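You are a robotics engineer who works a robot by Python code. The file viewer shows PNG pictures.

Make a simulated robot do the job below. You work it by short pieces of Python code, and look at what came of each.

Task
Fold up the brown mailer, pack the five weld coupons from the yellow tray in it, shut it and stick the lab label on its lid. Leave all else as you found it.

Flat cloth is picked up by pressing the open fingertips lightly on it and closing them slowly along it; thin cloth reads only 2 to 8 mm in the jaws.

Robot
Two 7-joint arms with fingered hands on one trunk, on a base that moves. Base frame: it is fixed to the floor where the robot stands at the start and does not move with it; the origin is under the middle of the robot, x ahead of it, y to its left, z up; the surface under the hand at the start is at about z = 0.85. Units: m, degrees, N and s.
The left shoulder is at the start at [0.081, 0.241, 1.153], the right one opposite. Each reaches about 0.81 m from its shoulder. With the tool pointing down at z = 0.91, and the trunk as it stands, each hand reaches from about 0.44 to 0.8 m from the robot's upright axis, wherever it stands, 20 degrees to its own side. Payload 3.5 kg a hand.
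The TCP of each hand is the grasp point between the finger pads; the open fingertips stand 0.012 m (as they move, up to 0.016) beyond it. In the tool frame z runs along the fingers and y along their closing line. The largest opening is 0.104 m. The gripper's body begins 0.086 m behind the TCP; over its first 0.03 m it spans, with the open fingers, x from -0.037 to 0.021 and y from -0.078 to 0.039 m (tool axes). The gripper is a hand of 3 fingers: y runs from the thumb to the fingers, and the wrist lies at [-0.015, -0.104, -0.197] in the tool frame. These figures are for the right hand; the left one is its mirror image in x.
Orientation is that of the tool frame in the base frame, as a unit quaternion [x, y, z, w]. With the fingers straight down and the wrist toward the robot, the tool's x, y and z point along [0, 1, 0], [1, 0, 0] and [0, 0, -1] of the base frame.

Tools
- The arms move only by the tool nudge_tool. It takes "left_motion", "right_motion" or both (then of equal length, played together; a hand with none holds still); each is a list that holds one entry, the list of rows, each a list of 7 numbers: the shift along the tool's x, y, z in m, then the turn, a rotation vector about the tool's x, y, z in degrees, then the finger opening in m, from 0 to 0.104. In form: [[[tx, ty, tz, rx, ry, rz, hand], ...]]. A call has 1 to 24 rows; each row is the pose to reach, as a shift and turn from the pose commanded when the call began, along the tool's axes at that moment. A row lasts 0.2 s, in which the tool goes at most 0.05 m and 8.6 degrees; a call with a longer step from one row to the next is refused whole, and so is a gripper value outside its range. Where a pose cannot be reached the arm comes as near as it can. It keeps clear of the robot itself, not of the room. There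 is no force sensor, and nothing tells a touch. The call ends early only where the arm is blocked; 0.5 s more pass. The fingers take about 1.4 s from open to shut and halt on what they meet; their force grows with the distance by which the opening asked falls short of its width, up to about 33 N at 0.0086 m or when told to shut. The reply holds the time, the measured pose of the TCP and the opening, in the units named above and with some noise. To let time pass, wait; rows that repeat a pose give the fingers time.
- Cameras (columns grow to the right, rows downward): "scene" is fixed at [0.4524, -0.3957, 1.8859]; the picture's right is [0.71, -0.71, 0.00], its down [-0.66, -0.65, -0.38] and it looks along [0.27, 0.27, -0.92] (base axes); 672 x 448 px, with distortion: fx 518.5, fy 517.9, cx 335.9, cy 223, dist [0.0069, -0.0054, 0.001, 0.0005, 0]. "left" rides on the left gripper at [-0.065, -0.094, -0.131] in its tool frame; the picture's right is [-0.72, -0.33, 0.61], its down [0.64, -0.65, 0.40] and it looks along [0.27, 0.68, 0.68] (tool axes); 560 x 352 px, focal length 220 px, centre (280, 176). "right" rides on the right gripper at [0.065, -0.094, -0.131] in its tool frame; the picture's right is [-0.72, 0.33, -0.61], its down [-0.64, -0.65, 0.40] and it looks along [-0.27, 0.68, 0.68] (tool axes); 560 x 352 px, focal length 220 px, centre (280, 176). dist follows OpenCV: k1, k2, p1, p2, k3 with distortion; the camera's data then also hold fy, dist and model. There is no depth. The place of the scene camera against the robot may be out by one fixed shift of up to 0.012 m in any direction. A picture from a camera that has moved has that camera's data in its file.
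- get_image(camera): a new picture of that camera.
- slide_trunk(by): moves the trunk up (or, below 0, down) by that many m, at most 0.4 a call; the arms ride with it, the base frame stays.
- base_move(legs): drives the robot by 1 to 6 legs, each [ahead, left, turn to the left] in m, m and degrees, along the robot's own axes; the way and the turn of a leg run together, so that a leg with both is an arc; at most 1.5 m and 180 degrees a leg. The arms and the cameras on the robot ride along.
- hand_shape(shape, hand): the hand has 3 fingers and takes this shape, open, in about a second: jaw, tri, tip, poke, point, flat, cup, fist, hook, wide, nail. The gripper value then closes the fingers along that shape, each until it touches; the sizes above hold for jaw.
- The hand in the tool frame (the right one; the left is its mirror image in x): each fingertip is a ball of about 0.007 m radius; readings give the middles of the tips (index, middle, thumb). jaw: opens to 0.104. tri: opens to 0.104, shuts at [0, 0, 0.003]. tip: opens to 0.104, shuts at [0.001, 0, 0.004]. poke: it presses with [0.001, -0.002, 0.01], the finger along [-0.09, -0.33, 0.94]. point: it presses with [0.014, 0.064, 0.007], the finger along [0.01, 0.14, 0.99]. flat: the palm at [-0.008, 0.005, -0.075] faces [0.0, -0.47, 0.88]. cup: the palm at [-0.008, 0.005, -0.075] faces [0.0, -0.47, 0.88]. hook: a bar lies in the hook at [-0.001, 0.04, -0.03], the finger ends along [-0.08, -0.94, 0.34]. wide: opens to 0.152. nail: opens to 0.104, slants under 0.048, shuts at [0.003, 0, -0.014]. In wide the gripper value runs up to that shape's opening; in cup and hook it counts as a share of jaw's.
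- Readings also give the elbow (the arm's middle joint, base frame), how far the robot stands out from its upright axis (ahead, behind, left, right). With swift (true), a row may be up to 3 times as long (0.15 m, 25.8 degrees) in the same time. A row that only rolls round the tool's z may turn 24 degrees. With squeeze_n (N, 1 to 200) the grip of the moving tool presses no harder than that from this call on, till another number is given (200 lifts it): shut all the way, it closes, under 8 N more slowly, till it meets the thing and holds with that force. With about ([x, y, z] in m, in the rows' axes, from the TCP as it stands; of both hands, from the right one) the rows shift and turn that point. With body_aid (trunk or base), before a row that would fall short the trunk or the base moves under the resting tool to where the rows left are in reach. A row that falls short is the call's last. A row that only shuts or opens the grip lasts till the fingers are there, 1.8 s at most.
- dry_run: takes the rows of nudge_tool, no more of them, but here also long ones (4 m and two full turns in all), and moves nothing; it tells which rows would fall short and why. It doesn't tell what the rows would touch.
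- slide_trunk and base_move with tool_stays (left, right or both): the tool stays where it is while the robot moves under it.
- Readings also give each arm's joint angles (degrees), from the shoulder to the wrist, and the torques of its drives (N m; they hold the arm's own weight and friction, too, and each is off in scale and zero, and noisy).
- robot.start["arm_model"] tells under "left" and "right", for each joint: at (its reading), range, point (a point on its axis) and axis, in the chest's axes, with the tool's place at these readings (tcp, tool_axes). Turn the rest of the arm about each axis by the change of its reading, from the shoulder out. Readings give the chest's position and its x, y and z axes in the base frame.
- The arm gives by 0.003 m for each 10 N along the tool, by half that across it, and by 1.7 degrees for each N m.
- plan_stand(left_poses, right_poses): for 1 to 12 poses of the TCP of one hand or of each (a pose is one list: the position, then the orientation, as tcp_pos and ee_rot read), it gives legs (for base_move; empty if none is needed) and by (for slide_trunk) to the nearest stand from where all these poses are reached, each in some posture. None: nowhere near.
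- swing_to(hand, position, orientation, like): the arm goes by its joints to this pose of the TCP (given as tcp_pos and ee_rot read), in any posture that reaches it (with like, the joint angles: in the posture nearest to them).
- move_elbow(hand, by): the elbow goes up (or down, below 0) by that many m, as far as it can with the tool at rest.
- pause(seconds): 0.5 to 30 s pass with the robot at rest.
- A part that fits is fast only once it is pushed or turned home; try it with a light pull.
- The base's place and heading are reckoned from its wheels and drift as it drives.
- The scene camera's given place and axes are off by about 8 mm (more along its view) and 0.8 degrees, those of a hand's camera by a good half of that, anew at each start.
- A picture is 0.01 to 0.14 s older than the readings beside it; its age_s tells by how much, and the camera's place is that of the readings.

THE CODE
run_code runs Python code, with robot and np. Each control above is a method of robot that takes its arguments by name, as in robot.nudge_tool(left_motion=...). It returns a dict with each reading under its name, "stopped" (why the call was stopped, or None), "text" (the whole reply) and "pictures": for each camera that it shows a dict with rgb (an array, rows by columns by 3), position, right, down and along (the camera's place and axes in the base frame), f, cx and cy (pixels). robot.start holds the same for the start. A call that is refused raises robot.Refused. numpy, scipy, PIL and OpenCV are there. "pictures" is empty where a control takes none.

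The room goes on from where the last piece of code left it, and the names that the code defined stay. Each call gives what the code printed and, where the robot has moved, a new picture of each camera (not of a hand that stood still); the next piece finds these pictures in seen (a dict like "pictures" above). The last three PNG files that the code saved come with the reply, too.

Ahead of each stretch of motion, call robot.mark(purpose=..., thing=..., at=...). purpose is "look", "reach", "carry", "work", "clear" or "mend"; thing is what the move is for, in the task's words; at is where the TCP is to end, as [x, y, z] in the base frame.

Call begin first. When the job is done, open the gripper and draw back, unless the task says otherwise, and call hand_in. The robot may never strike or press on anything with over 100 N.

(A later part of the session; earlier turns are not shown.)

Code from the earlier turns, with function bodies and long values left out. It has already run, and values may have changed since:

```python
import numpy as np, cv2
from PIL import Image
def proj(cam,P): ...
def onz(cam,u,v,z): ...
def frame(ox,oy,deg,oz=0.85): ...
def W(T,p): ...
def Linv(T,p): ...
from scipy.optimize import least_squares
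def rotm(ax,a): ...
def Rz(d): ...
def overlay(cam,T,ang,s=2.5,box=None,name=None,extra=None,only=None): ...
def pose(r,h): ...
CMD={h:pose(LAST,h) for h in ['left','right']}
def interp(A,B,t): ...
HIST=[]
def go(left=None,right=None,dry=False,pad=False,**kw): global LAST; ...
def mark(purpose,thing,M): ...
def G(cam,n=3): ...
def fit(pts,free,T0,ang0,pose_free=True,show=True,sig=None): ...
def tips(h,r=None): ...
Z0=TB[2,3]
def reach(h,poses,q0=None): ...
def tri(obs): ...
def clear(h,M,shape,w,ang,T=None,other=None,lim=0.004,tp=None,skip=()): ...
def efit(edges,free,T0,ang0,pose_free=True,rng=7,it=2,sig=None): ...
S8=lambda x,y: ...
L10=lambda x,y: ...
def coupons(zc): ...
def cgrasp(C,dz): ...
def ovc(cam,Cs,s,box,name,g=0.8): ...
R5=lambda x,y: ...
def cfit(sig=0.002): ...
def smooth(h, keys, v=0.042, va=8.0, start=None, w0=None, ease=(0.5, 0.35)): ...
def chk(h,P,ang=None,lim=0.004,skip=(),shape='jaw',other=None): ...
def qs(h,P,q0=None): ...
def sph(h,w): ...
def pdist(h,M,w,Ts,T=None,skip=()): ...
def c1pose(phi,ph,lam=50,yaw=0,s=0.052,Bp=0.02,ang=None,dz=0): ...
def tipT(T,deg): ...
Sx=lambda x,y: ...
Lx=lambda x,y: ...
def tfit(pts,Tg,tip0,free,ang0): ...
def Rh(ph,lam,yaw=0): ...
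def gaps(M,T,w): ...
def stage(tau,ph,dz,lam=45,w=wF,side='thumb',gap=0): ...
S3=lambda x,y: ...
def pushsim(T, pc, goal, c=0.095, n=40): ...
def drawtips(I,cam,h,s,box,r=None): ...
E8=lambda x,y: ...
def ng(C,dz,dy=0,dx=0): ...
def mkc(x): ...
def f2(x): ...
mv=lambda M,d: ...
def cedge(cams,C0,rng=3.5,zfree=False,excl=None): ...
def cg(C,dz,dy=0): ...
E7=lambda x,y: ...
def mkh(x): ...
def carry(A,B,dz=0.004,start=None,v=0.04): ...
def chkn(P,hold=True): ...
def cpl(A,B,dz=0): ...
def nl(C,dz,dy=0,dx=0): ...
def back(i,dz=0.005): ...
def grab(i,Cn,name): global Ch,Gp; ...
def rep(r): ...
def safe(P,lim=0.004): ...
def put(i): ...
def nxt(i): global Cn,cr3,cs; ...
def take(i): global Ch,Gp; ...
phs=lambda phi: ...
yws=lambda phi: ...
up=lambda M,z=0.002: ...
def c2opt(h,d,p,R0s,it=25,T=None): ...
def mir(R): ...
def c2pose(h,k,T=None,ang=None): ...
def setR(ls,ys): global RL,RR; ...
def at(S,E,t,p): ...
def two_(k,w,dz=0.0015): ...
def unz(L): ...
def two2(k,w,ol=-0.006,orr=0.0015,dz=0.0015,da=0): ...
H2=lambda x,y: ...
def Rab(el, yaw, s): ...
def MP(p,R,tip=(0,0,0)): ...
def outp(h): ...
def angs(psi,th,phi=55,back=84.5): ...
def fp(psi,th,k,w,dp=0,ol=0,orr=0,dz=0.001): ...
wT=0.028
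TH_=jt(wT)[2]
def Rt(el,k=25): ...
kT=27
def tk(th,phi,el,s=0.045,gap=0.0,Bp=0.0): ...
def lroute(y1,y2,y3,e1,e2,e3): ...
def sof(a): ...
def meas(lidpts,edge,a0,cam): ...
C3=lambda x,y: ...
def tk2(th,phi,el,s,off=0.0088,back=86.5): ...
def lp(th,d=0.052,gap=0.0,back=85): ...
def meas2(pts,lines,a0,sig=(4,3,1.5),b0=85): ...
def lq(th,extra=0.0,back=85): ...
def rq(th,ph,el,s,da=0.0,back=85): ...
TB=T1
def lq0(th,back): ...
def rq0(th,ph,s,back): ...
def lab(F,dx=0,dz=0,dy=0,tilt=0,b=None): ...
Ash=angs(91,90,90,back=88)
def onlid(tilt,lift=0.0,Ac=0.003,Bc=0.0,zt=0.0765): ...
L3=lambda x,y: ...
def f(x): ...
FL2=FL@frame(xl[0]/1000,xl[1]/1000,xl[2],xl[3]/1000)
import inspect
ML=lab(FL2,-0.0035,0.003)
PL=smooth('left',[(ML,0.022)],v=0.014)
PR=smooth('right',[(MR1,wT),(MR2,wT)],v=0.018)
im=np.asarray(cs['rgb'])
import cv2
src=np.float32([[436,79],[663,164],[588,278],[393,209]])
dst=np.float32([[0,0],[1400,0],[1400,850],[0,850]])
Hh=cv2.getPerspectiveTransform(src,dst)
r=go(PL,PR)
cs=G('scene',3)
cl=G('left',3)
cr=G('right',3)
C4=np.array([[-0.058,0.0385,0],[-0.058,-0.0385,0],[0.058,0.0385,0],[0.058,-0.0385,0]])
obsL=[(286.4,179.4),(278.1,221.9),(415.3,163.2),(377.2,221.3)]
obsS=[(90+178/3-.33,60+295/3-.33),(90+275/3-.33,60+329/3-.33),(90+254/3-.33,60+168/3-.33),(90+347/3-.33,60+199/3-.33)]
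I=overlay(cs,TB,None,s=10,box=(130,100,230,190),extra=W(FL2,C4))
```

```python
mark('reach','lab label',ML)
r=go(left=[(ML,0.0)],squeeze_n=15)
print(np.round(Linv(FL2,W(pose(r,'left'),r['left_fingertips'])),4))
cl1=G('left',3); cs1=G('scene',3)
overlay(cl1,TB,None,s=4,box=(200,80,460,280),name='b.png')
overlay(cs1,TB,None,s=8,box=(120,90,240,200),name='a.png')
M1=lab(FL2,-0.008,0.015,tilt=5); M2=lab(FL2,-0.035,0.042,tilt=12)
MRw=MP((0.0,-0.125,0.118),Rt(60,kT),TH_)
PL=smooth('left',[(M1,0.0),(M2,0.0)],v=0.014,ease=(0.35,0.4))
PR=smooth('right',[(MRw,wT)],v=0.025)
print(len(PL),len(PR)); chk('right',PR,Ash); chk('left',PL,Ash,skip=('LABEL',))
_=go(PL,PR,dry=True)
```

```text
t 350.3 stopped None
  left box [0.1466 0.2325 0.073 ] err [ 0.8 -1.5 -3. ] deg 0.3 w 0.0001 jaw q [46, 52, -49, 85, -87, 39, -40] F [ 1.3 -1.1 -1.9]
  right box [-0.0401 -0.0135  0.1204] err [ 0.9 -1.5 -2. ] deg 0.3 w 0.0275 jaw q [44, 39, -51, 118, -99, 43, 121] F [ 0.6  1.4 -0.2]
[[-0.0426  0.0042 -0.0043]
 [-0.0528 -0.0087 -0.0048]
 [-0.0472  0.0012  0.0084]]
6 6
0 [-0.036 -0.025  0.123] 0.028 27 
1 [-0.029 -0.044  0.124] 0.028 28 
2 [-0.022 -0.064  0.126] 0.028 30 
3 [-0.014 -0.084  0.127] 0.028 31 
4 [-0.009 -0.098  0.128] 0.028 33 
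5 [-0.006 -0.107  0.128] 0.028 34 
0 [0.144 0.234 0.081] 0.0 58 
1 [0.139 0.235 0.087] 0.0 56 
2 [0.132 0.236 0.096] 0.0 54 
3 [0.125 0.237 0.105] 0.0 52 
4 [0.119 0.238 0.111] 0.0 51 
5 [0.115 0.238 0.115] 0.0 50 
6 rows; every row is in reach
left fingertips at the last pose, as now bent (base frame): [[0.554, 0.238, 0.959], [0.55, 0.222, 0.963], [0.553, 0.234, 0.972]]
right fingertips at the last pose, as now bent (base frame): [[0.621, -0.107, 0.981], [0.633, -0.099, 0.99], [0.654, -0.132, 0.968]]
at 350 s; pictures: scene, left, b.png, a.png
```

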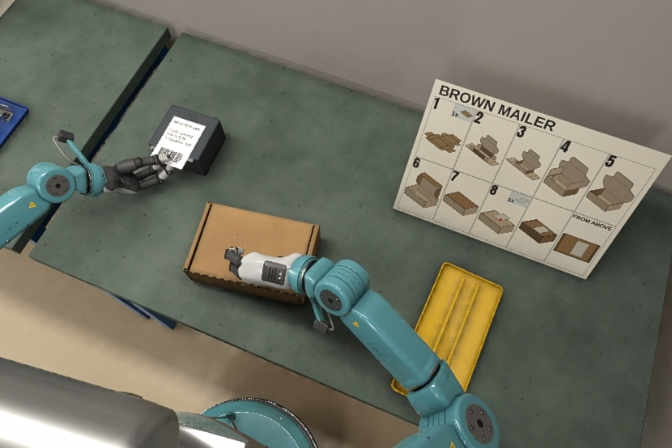

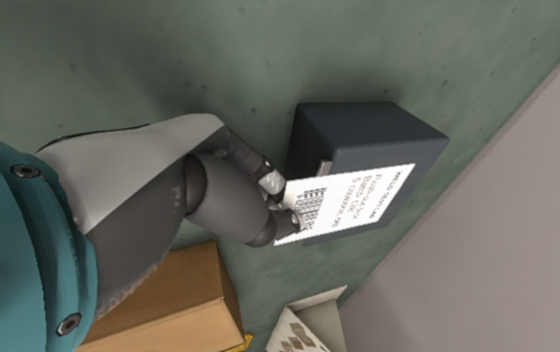

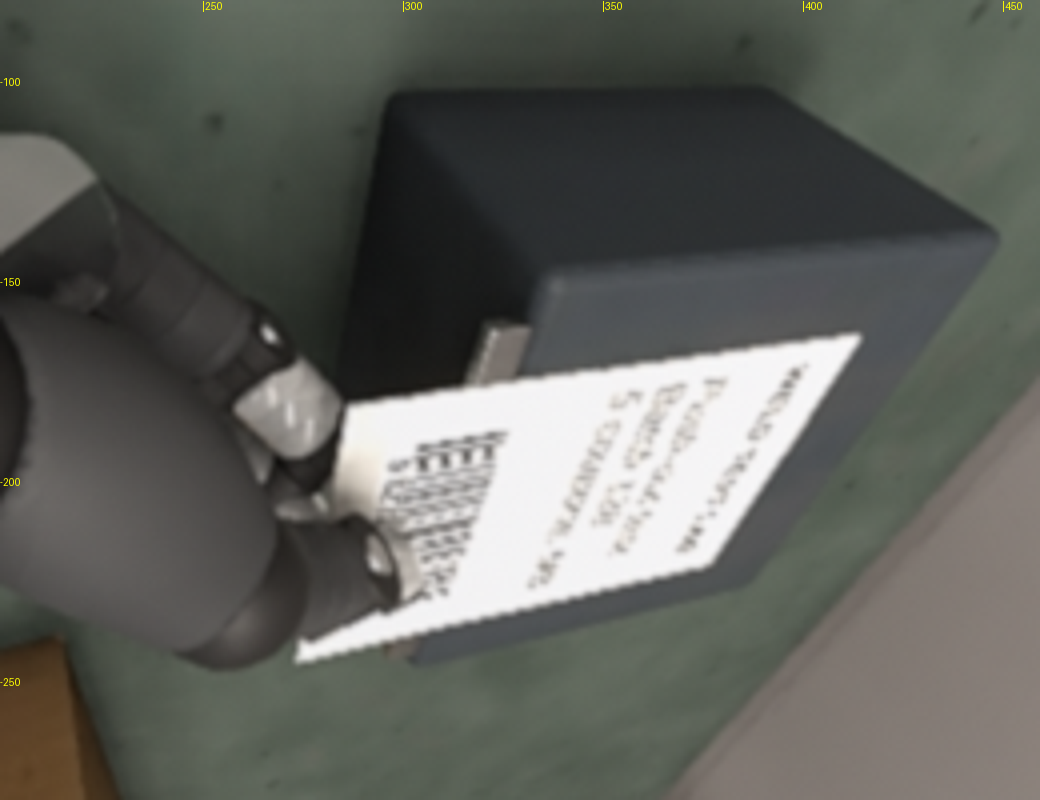

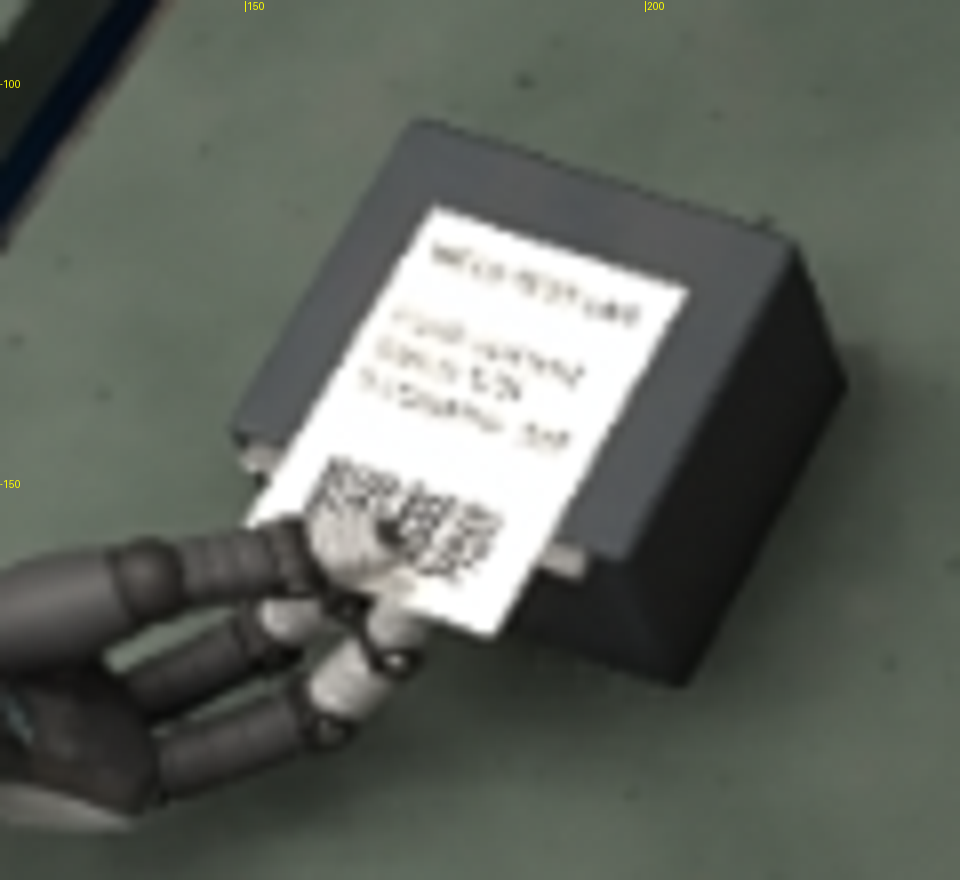

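```python
mark('carry','lab label',M2)
r=go(PL,PR)
cl2=G('left',3); cs2=G('scene',3); cr2=G('right',3)
Fh=pose(r,'left')@np.linalg.inv(pose(HIST[-2],'left'))@FL2   # label if rigid in the hand
overlay(cl2,TB,None,s=4,box=(200,80,460,280),name='b.png',extra=W(Fh,C4))
overlay(cs2,TB,None,s=4,box=(100,80,350,320),name='a.png',extra=W(Fh,C4))
overlay(cr2,TB,None,s=5,box=(200,120,380,300),name='c.png',extra=W(Fh,C4))
```

```text
t 352.0 stopped None
  left box [0.1148 0.2366 0.1129] err [ 0.3 -1.5 -2.4] deg 0.4 w 0.0001 jaw q [53, 58, -50, 94, -87, 53, -25] F [ 0.2 -0.9  0.2]
  right box [-0.0052 -0.1048  0.1262] err [ 0.8  2.2 -2.2] deg 0.3 w 0.0275 jaw q [42, 48, -41, 110, -76, 50, 99] F [ 1.7  3.5 -1.5]
at 352 s; pictures: scene, right, left, b.png, a.png, c.png
```

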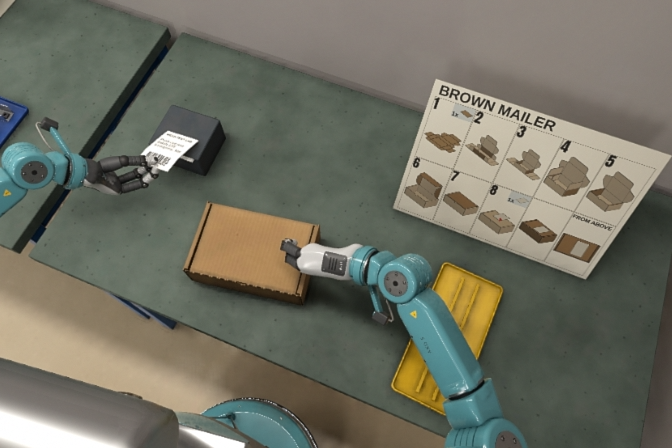

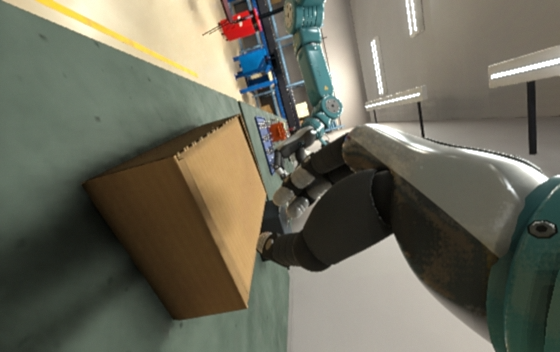

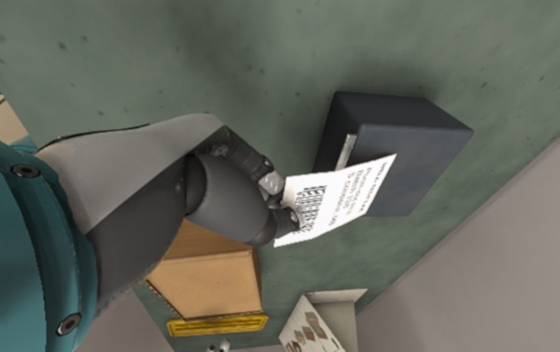

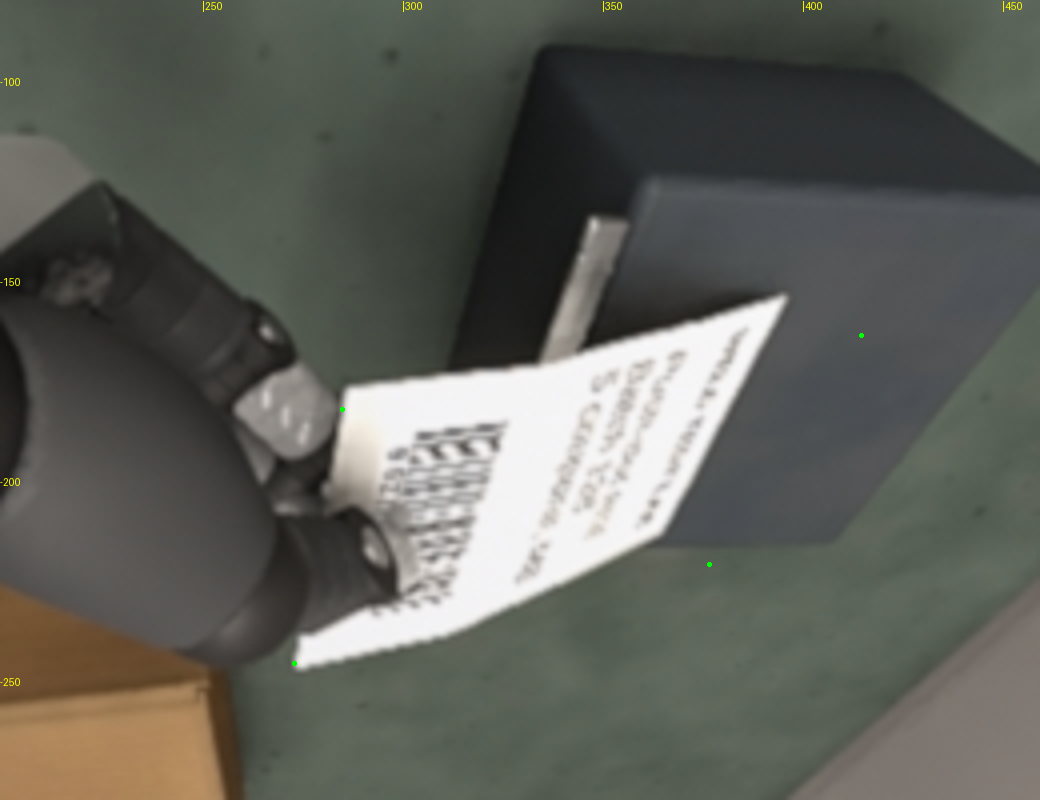

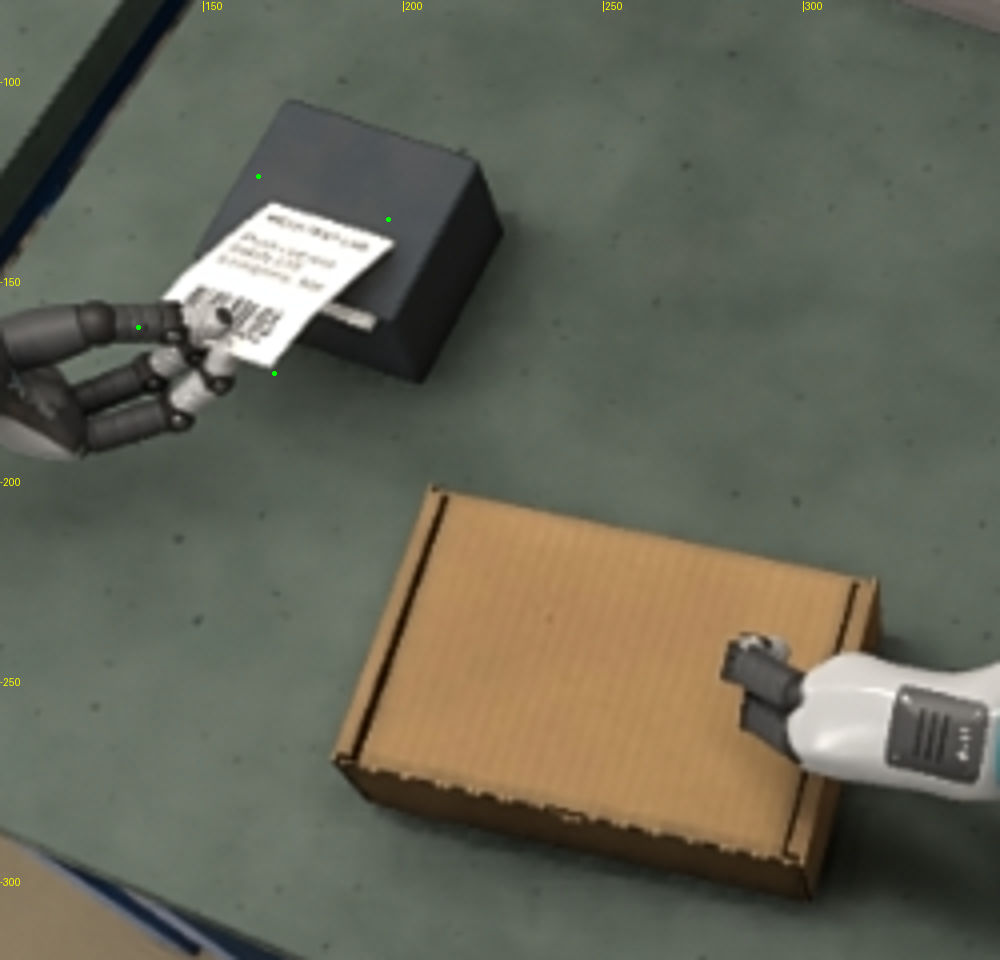

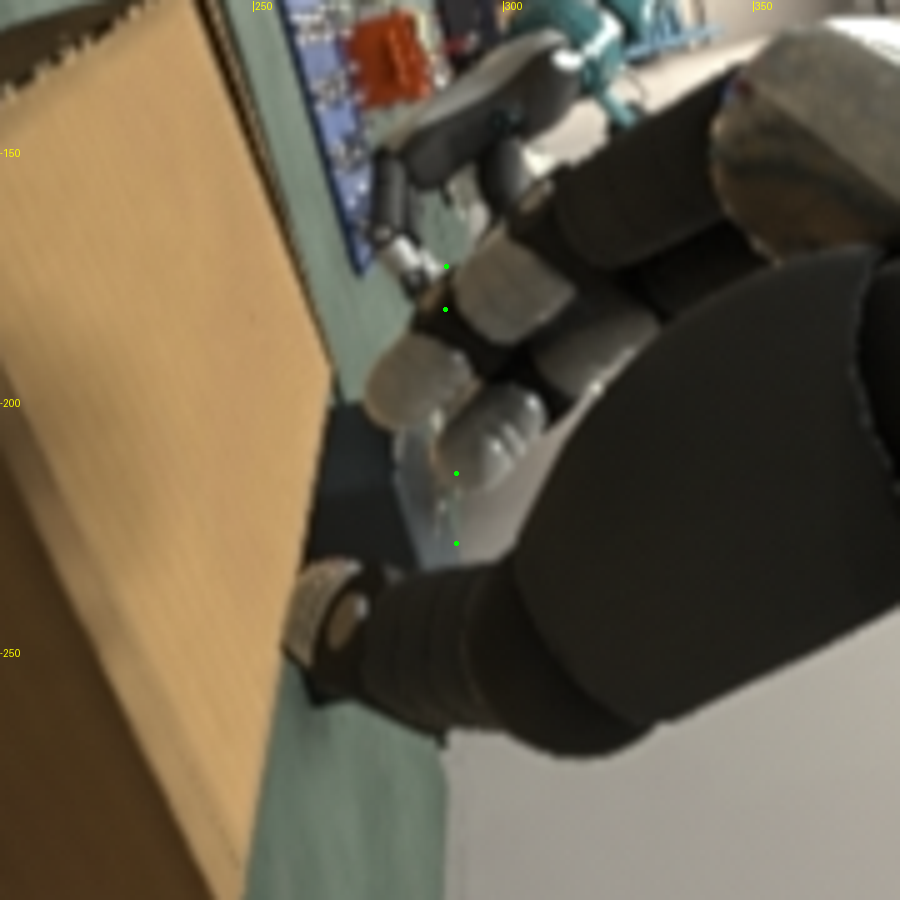

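```python
cvL=lambda u,v:(200+(u+0.5)/4-0.5,80+(v+0.5)/4-0.5); cvS=lambda u,v:(100+(u+0.5)/4-0.5,80+(v+0.5)/4-0.5)
for n,a,b in [('nearR',(296,669),(270,367)),('farL',(789,294),(271,202)),('farR',(662,533),(394,241)),('h1L',(543,366),(188,268)),('h1R',(455,634),(313,311))]:
    p,e=tri([(cl2,cvL(*a)),(cs2,cvS(*b))]); print(n,np.round(Linv(FL2,p),4),np.round(Linv(Fh,p),4),e)
for n,b in [('BL',(431,486)),('BR',(877,578)),('FL',(334,759)),('FR',(806,861))]:
    print(n,np.round(Linv(TB,onz(cs2,*cvS(*b),Z0+0.0745)),4))
overlay(cs2,TB,Ash,s=6,box=(170,185,340,320),name='a.png')
overlay(cr2,TB,Ash,s=4,box=(60,90,320,340),name='c.png')
overlay(cl2,TB,Ash,s=5,box=(130,200,330,350),name='b.png')
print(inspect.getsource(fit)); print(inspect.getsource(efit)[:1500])
```

```text
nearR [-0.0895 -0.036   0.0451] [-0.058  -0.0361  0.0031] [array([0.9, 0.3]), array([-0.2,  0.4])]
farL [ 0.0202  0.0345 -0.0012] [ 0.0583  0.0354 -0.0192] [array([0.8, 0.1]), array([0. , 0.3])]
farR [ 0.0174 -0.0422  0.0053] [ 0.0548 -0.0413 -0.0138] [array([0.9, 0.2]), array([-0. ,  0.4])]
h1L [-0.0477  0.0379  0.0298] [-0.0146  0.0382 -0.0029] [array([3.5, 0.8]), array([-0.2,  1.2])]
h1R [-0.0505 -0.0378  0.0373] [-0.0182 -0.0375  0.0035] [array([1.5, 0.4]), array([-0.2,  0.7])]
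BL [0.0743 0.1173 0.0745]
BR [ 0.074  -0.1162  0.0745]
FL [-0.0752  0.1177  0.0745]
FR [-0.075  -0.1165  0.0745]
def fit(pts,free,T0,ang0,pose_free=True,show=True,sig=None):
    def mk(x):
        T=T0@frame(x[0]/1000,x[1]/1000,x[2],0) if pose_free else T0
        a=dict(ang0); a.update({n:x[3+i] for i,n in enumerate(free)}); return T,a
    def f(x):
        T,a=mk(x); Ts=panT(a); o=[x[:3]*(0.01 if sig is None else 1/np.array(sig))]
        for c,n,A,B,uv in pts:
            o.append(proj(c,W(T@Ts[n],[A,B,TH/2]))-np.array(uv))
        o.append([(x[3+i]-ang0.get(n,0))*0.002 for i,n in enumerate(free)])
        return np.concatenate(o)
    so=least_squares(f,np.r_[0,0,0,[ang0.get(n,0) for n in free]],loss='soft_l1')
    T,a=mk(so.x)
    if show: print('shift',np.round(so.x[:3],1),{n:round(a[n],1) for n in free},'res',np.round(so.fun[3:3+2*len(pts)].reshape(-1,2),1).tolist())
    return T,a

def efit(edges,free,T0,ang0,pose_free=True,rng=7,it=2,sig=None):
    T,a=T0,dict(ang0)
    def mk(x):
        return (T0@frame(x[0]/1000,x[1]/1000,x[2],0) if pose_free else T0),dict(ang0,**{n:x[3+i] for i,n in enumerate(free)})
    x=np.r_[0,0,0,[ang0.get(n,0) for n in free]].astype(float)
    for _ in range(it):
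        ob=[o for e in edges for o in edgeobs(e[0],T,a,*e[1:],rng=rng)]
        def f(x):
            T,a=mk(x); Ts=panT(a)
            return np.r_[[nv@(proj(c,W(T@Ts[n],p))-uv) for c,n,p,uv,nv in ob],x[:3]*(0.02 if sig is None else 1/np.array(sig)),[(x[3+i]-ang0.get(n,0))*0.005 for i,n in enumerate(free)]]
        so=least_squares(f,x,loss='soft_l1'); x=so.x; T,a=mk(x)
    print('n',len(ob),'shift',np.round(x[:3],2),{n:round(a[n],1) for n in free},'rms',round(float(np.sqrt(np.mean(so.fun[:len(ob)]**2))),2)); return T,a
at 352 s; pictures: a.png, c.png, b.png
```

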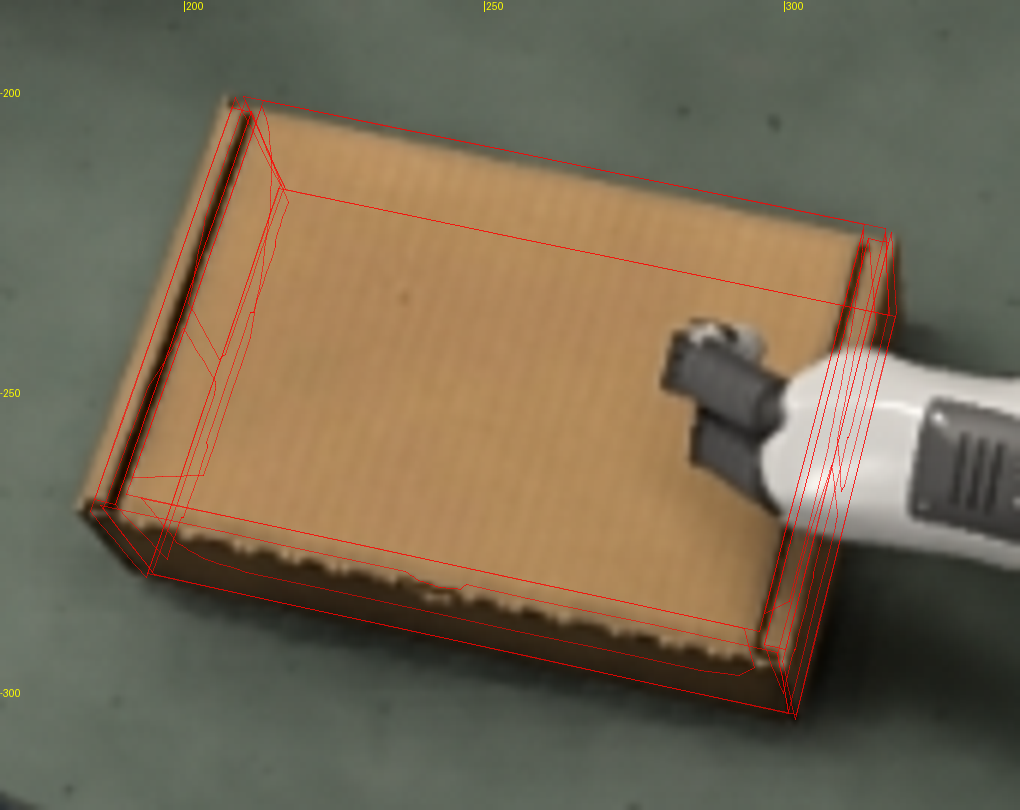

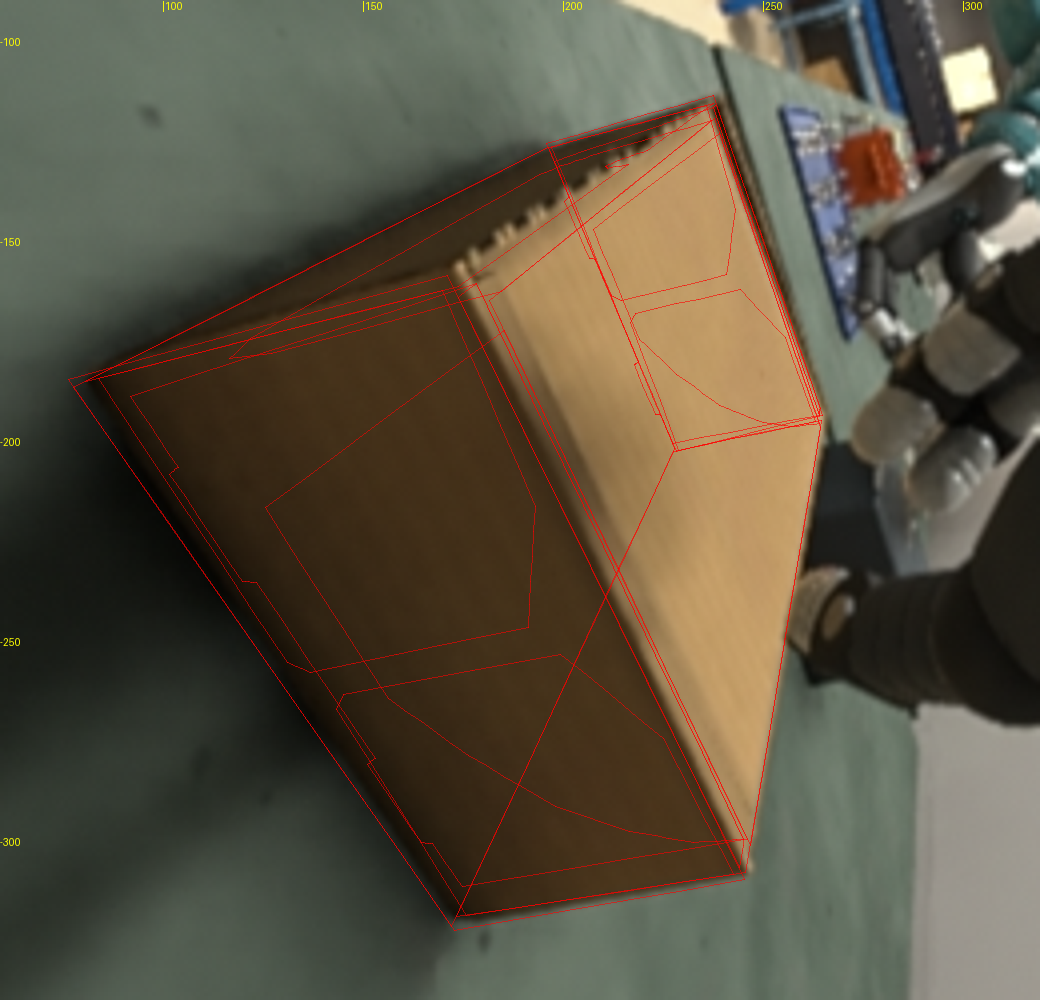

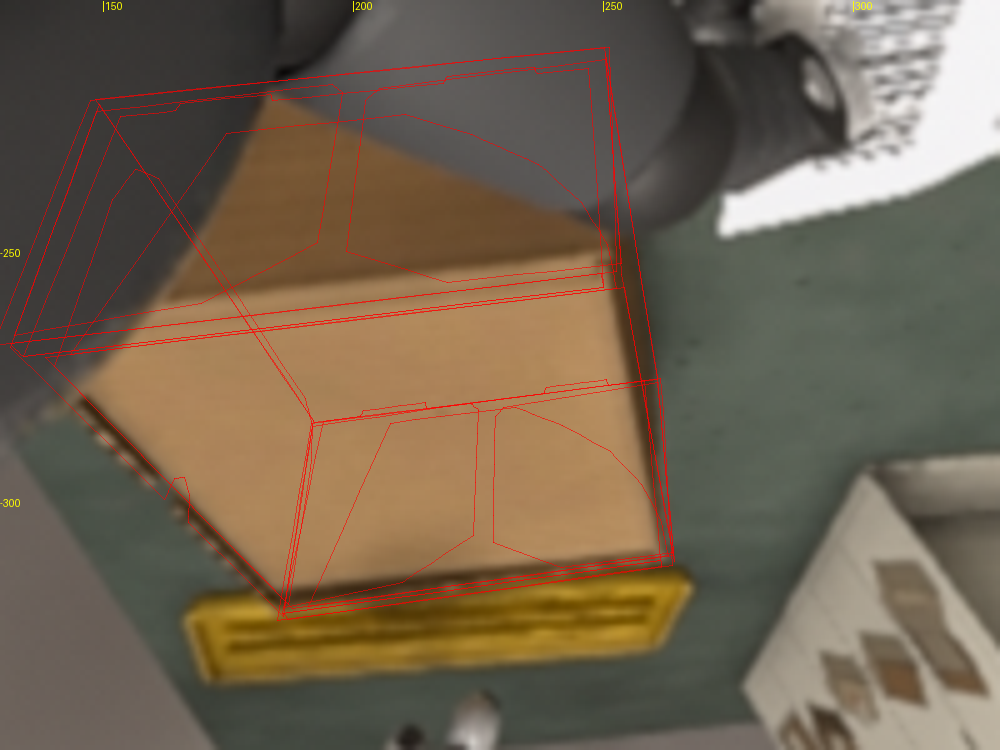

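```python
HL=np.linalg.inv(pose(r,'left'))@Fh        # label (near part) frame in the left tool frame
PP=np.array([-0.0472,0.0,0.001])            # pinch point in label frame
def hold(A,B,z,tilt,roll=4.0,yaw=0.0,sag=0.0025):
    F=np.eye(4); F[:3,:3]=Rz(yaw)@rotm([0,1,0],np.radians(tilt))@rotm([1,0,0],np.radians(roll)); F[:3,3]=np.array([A,B,z+sag])-F[:3,:3]@PP
    return TB@F@np.linalg.inv(HL)
print(np.round(Linv(TB,W(pose(r,'left')@HL,PP)),4))
Mh=hold(-0.033,-0.017,0.143,20,yaw=1.5)
Mv=interp(CMD['left'],Mh,0.15); Mv=up(Mv,0.030)
Mv2=up(interp(CMD['left'],Mh,0.7),0.018)
PL=smooth('left',[(Mv,0.0),(Mv2,0.0),(Mh,0.0)],v=0.035,ease=(0.35,0.25))
chk('left',PL,Ash,skip=('LABEL',),lim=0.01,other=('right',CMD['right'],'jaw',wT))
for M,w in PL: print(np.round(Linv(TB,W(M@HL,[0.055,0,-0.02])),3),end=' ')
_=go(PL,dry=True)
for z,t in [(0.128,20),(0.115,22),(0.11,24),(0.108,28),(0.105,30)]:
    M=hold(-0.038,-0.017,z,t,sag=0); MRp=MP((0.04,-0.018,0.0806),Rt(60,kT),TH_)
    print(z,t,reach('left',[Mh,M]),clear('left',M,'jaw',0.0,Ash,lim=0.012,other=('right',MRp,'jaw',wT)),'|',clear('left',M,'jaw',0.012,Ash,lim=0.012))
print(reach('right',[MRp]))
```

```text
[0.1161 0.2344 0.1136]
0 [0.108 0.227 0.124] 0.0 46 
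1 [0.097 0.208 0.135] 0.0 41 
2 [0.081 0.18  0.145] 0.0 35 
3 [0.063 0.151 0.151] 0.0 29 
4 [0.046 0.122 0.152] 0.0 24 
5 [0.029 0.093 0.152] 0.0 20 
6 [0.012 0.064 0.152] 0.0 17 
7 [-0.006  0.034  0.15 ] 0.0 16 
8 [-0.02   0.01   0.148] 0.0 15 
9 [-0.029 -0.006  0.146] 0.0 15 
10 [-0.035 -0.015  0.145] 0.0 15 
[0.204 0.213 0.083] [0.193 0.195 0.093] [0.176 0.169 0.101] [0.158 0.142 0.105] [0.14  0.115 0.105] [0.122 0.087 0.104] [0.104 0.06  0.101] [0.086 0.033 0.098] [0.071 0.01  0.095] [ 0.062 -0.004  0.092] [ 0.056 -0.013  0.091] 11 rows; every row is in reach
left fingertips at the last pose, as now bent (base frame): [[0.567, -0.055, 0.989], [0.566, -0.07, 0.992], [0.569, -0.059, 1.0]]
0.128 20 [15, 15] thumb2|OTHER:5 thumb1|OTHER:5 | 
0.115 22 [15, 17] thumb2|OTHER:12 | index3|tuck:10 index3|lid:10 index3|front:10 index2|tuck:11 index2|lid:11 index2|front:11
0.11 24 [15, 18] index3|lid:12 index3|tuck:12 | index3|tuck:6 index3|lid:6 index3|front:6 index2|tuck:7 index2|lid:7 index2|front:7
0.108 28 [15, 20] index3|tuck:12 index3|lid:12 | index3|front:6 index3|tuck:6 index3|lid:6 index2|front:7 index2|tuck:8 index2|lid:8 index1|lid:10
0.105 30 [15, 21] index3|tuck:10 index3|lid:10 index3|front:10 index2|tuck:11 index2|lid:11 index2|front:11 | index3|front:4 index3|tuck:5 index3|lid:5 index2|front:5 index2|tuck:6 index2|lid:6 index1|lid:7
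[48]
at 352 s; pictures: scene
```

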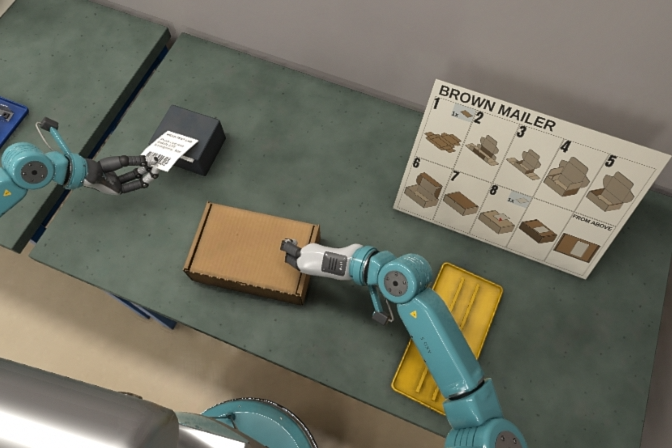

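```python
Mh=hold(-0.033,-0.017,0.149,20,yaw=1.5)
Mv=up(interp(CMD['left'],Mh,0.08),0.036); Mv2=up(interp(CMD['left'],Mh,0.7),0.020)
PL=smooth('left',[(Mv,0.0),(Mv2,0.0),(Mh,0.0)],v=0.035,ease=(0.35,0.25))
mark('carry','lab label',Mh)
r=go(PL)
cl3=G('left',3); cs3=G('scene',3); cr3=G('right',3)
Fh=pose(r,'left')@HL
C8=np.array([[x,y,0] for x in (-0.058,-0.019,0.019,0.058) for y in (0.0385,-0.0385)])
overlay(cl3,TB,None,s=4,box=(200,80,460,280),name='b.png',extra=W(Fh,C8))
overlay(cs3,TB,None,s=6,box=(170,180,340,320),name='a.png',extra=W(Fh,C8))
overlay(cr3,TB,None,s=5,box=(180,100,380,300),name='c.png',extra=W(Fh,C8))
```

```text
t 354.7 stopped None
  left box [-0.0357 -0.0167  0.1481] err [-1.1 -1.8 -3.1] deg 0.2 w 0.0001 jaw q [62, 28, -66, 129, -134, 83, 53] F [-0.1  0.2  1.1]
  right box [-0.0051 -0.1046  0.1262] err [ 0.9  2.4 -2.2] deg 0.3 w 0.0275 jaw q [42, 48, -41, 110, -76, 49, 99] F [ 1.6  3.4 -1.9]
at 355 s; pictures: scene, left, b.png, a.png, c.png
```

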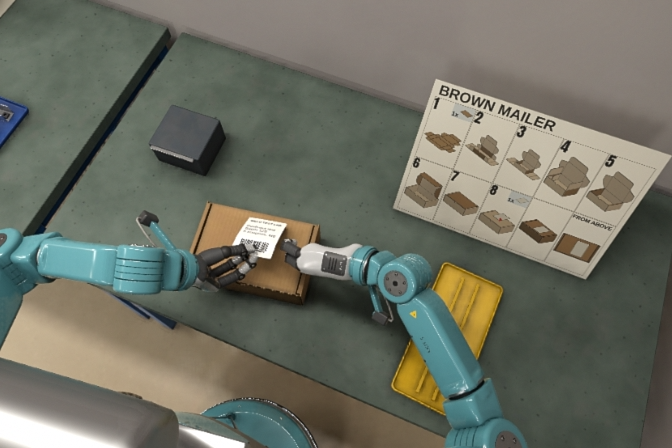

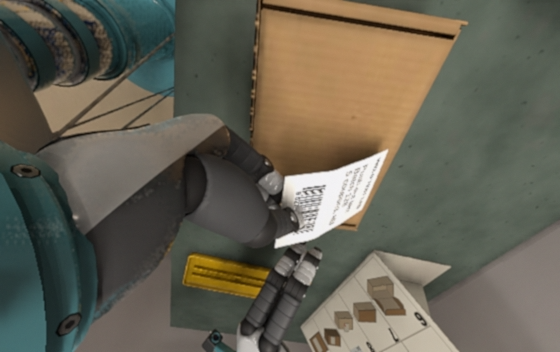

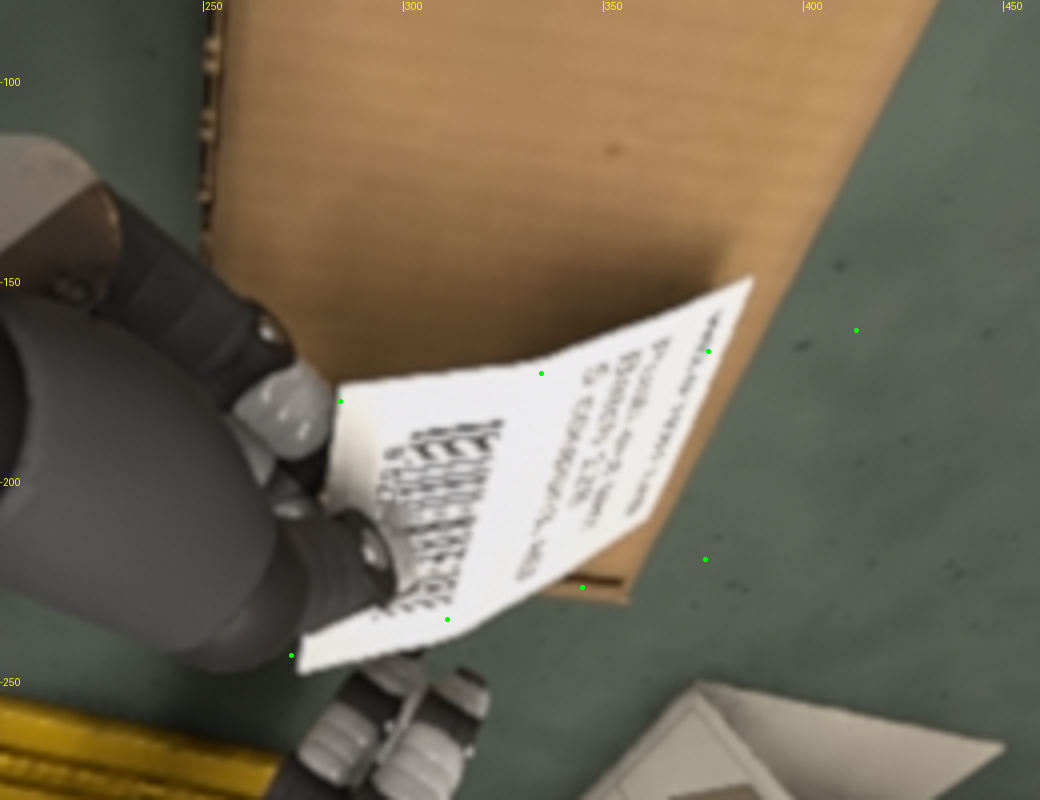

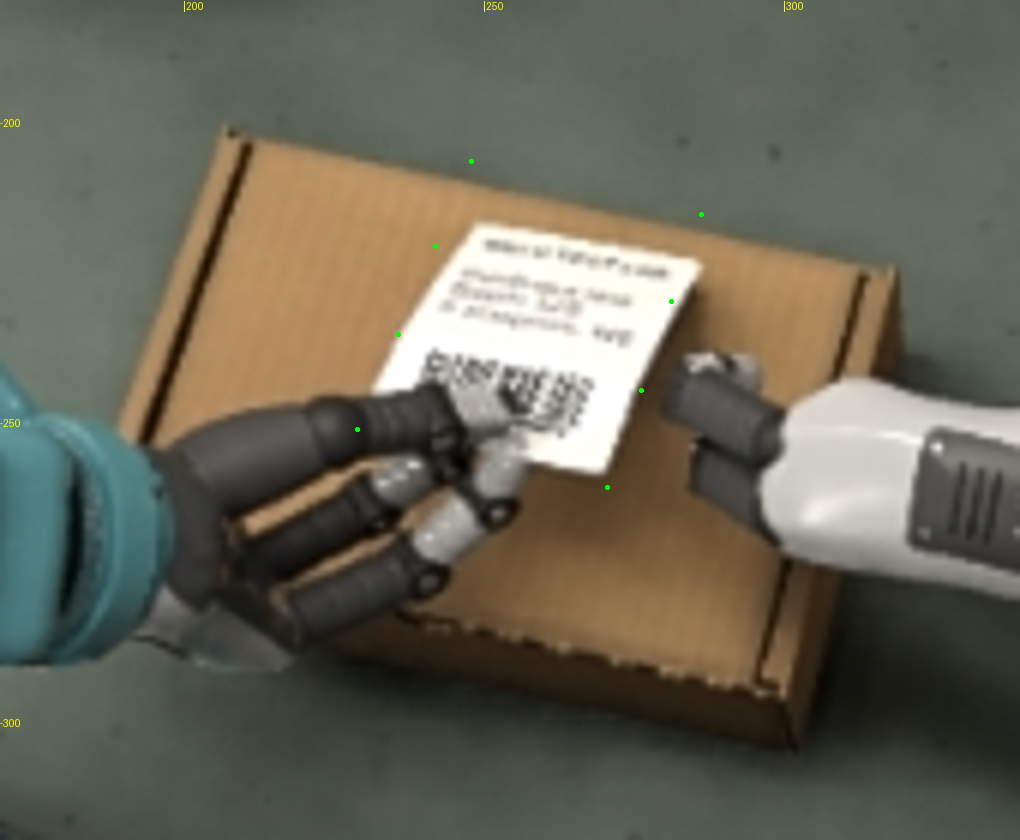

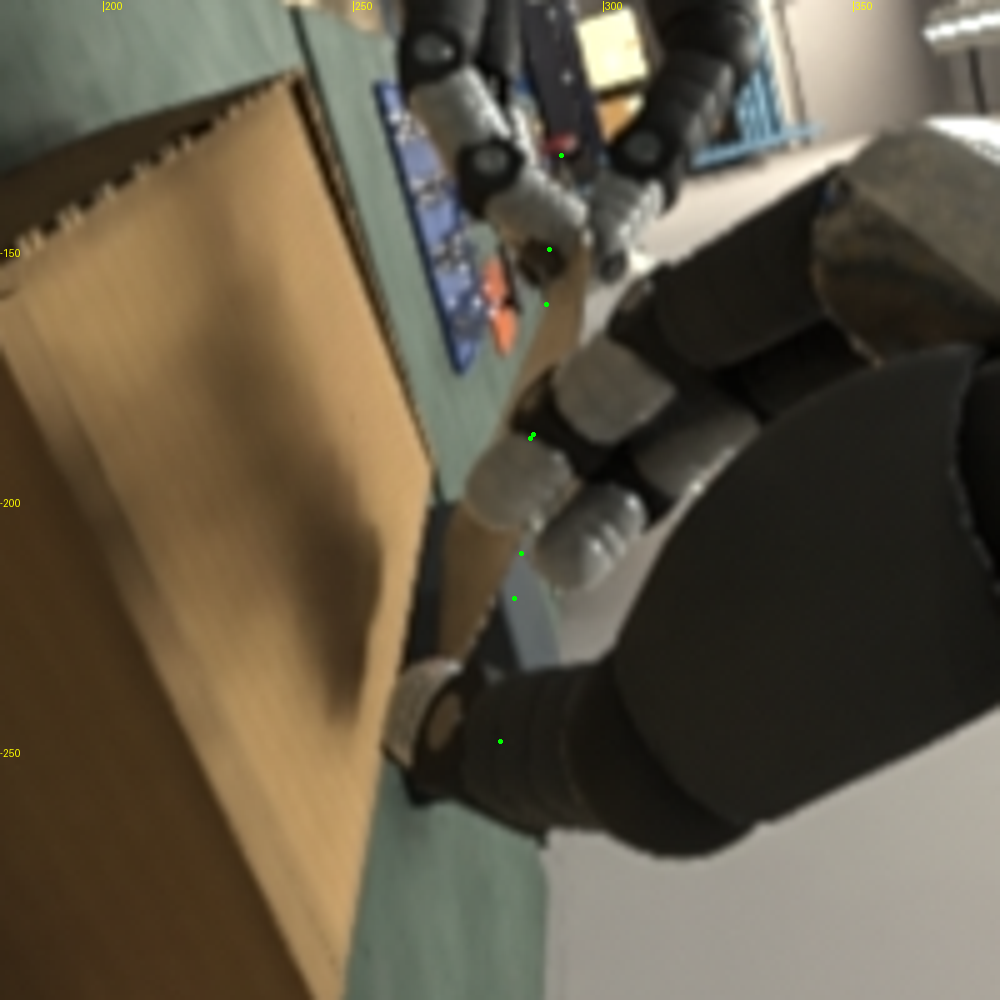

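```python
cvS=lambda u,v:(170+(u+0.5)/6-0.5,180+(v+0.5)/6-0.5)
res={}
for n,a,b in [('nearR',(298,675),(603,474)),('farL',(753,275),(476,222)),('farR',(650,518),(703,261)),('h1L',(538,359),(397,340)),('h1R',(460,635),(636,382))]:
    p,e=tri([(cl3,cvL(*a)),(cs3,cvS(*b))]); res[n]=p; print(n,np.round(Linv(TB,p),4),np.round(Linv(Fh,p),4),e)
print('pinch',np.round(Linv(TB,W(Fh,PP)),4), np.round(tips('left'),4))
print(np.linalg.norm(res['farL']-res['farR']))
# shape model fit: near-part pose + 2 hinges
def shape(x):
    F=TB@frame(x[0],x[1],x[3],x[2])if False else None
    F=np.eye(4); F[:3,:3]=Rz(x[3])@rotm([0,1,0],np.radians(x[4]))@rotm([1,0,0],np.radians(x[5])); F[:3,3]=x[:3]; F=TB@F
    Ls=0.116/3; o=np.zeros(3); pts=[]; a=0
    for k in range(4):
        pts+= [o+[0,0.0385,0],o+[0,-0.0385,0]]
        if k in(1,2): a+=np.radians(x[5+k])
        o=o+Ls*np.array([np.cos(a),0,-np.sin(a)])
    return W(F,np.array(pts))
obs=[(cl3,0,cvL(339,384)),(cl3,1,cvL(298,675)),(cl3,2,cvL(538,359)),(cl3,3,cvL(460,635)),(cl3,6,cvL(753,275)),(cl3,7,cvL(650,518)),(cs3,1,cvS(603,474)),(cs3,6,cvS(476,222)),(cs3,7,cvS(703,261))]
f=lambda x:np.concatenate([proj(c,shape(x)[i])-np.array(uv) for c,i,uv in obs])
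so=least_squares(f,[-0.043,-0.018,0.15,0,20,0,15,5],x_scale=[.001,.001,.001,1,1,1,1,1]); print(np.round(so.x,4),np.round(so.fun,1)); print(np.round(Linv(TB,shape(so.x)),4))
I=overlay(cr3,TB,None,s=8,box=(230,120,330,260),extra=shape(so.x)); drawtips(I,cr3,'left',8,(230,120,330,260)); I.save('c.png')
# check of the left camera against the box corners
for n,pt in [('BL',(0.0745,0.117,0.0745)),('BR',(0.0745,-0.117,0.0745))]: print(n,np.round(proj(cl3,W(TB,pt)),1))
overlay(cl3,TB,Ash,s=3,box=(220,0,500,260),name='b.png')
```

```text
nearR [-0.0428 -0.056   0.1547] [-0.0584 -0.0367  0.0061] [array([0.3, 0.1]), array([-0.1,  0.2])]
farL [0.0523 0.0204 0.091 ] [ 0.0544  0.0354 -0.0256] [array([0.8, 0.1]), array([0. , 0.4])]
farR [ 0.0545 -0.0565  0.0938] [ 0.0538 -0.0411 -0.0177] [array([0.2, 0. ]), array([-0. ,  0.1])]
h1L [-0.0083  0.0212  0.1368] [-0.0181  0.0391 -0.0035] [array([-0.2, -0.1]), array([ 0. , -0.1])]
h1R [-0.0065 -0.0551  0.1405] [-0.0194 -0.0368  0.0052] [array([-0.7, -0.3]), array([ 0.1, -0.4])]
pinch [-0.0341 -0.0188  0.1484] [[-0.0316 -0.0142  0.1421]
 [-0.0408 -0.0276  0.1461]
 [-0.0317 -0.0184  0.1549]]
0.0769711453794947
[-0.0437 -0.0177  0.1523  0.608  20.0944 -2.9584  7.8107 19.4496] [ 0.4 -0.1  0.6 -0.3 -0.3  0.2 -0.7  0.5  0.3 -0.4  0.   0.3  0.1  0.1 -0.1  0.6 -0.2  0.1]
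[[-0.0448  0.0208  0.1504]
 [-0.0426 -0.0561  0.1542]
 [-0.0085  0.0212  0.1372]
 [-0.0063 -0.0557  0.1409]
 [ 0.0257  0.0213  0.1191]
 [ 0.0279 -0.0556  0.1228]
 [ 0.0519  0.0206  0.0907]
 [ 0.0541 -0.0563  0.0944]]
BL [466.2  25.3]
BR [356.7 231.4]
at 355 s; pictures: c.png, b.png
```

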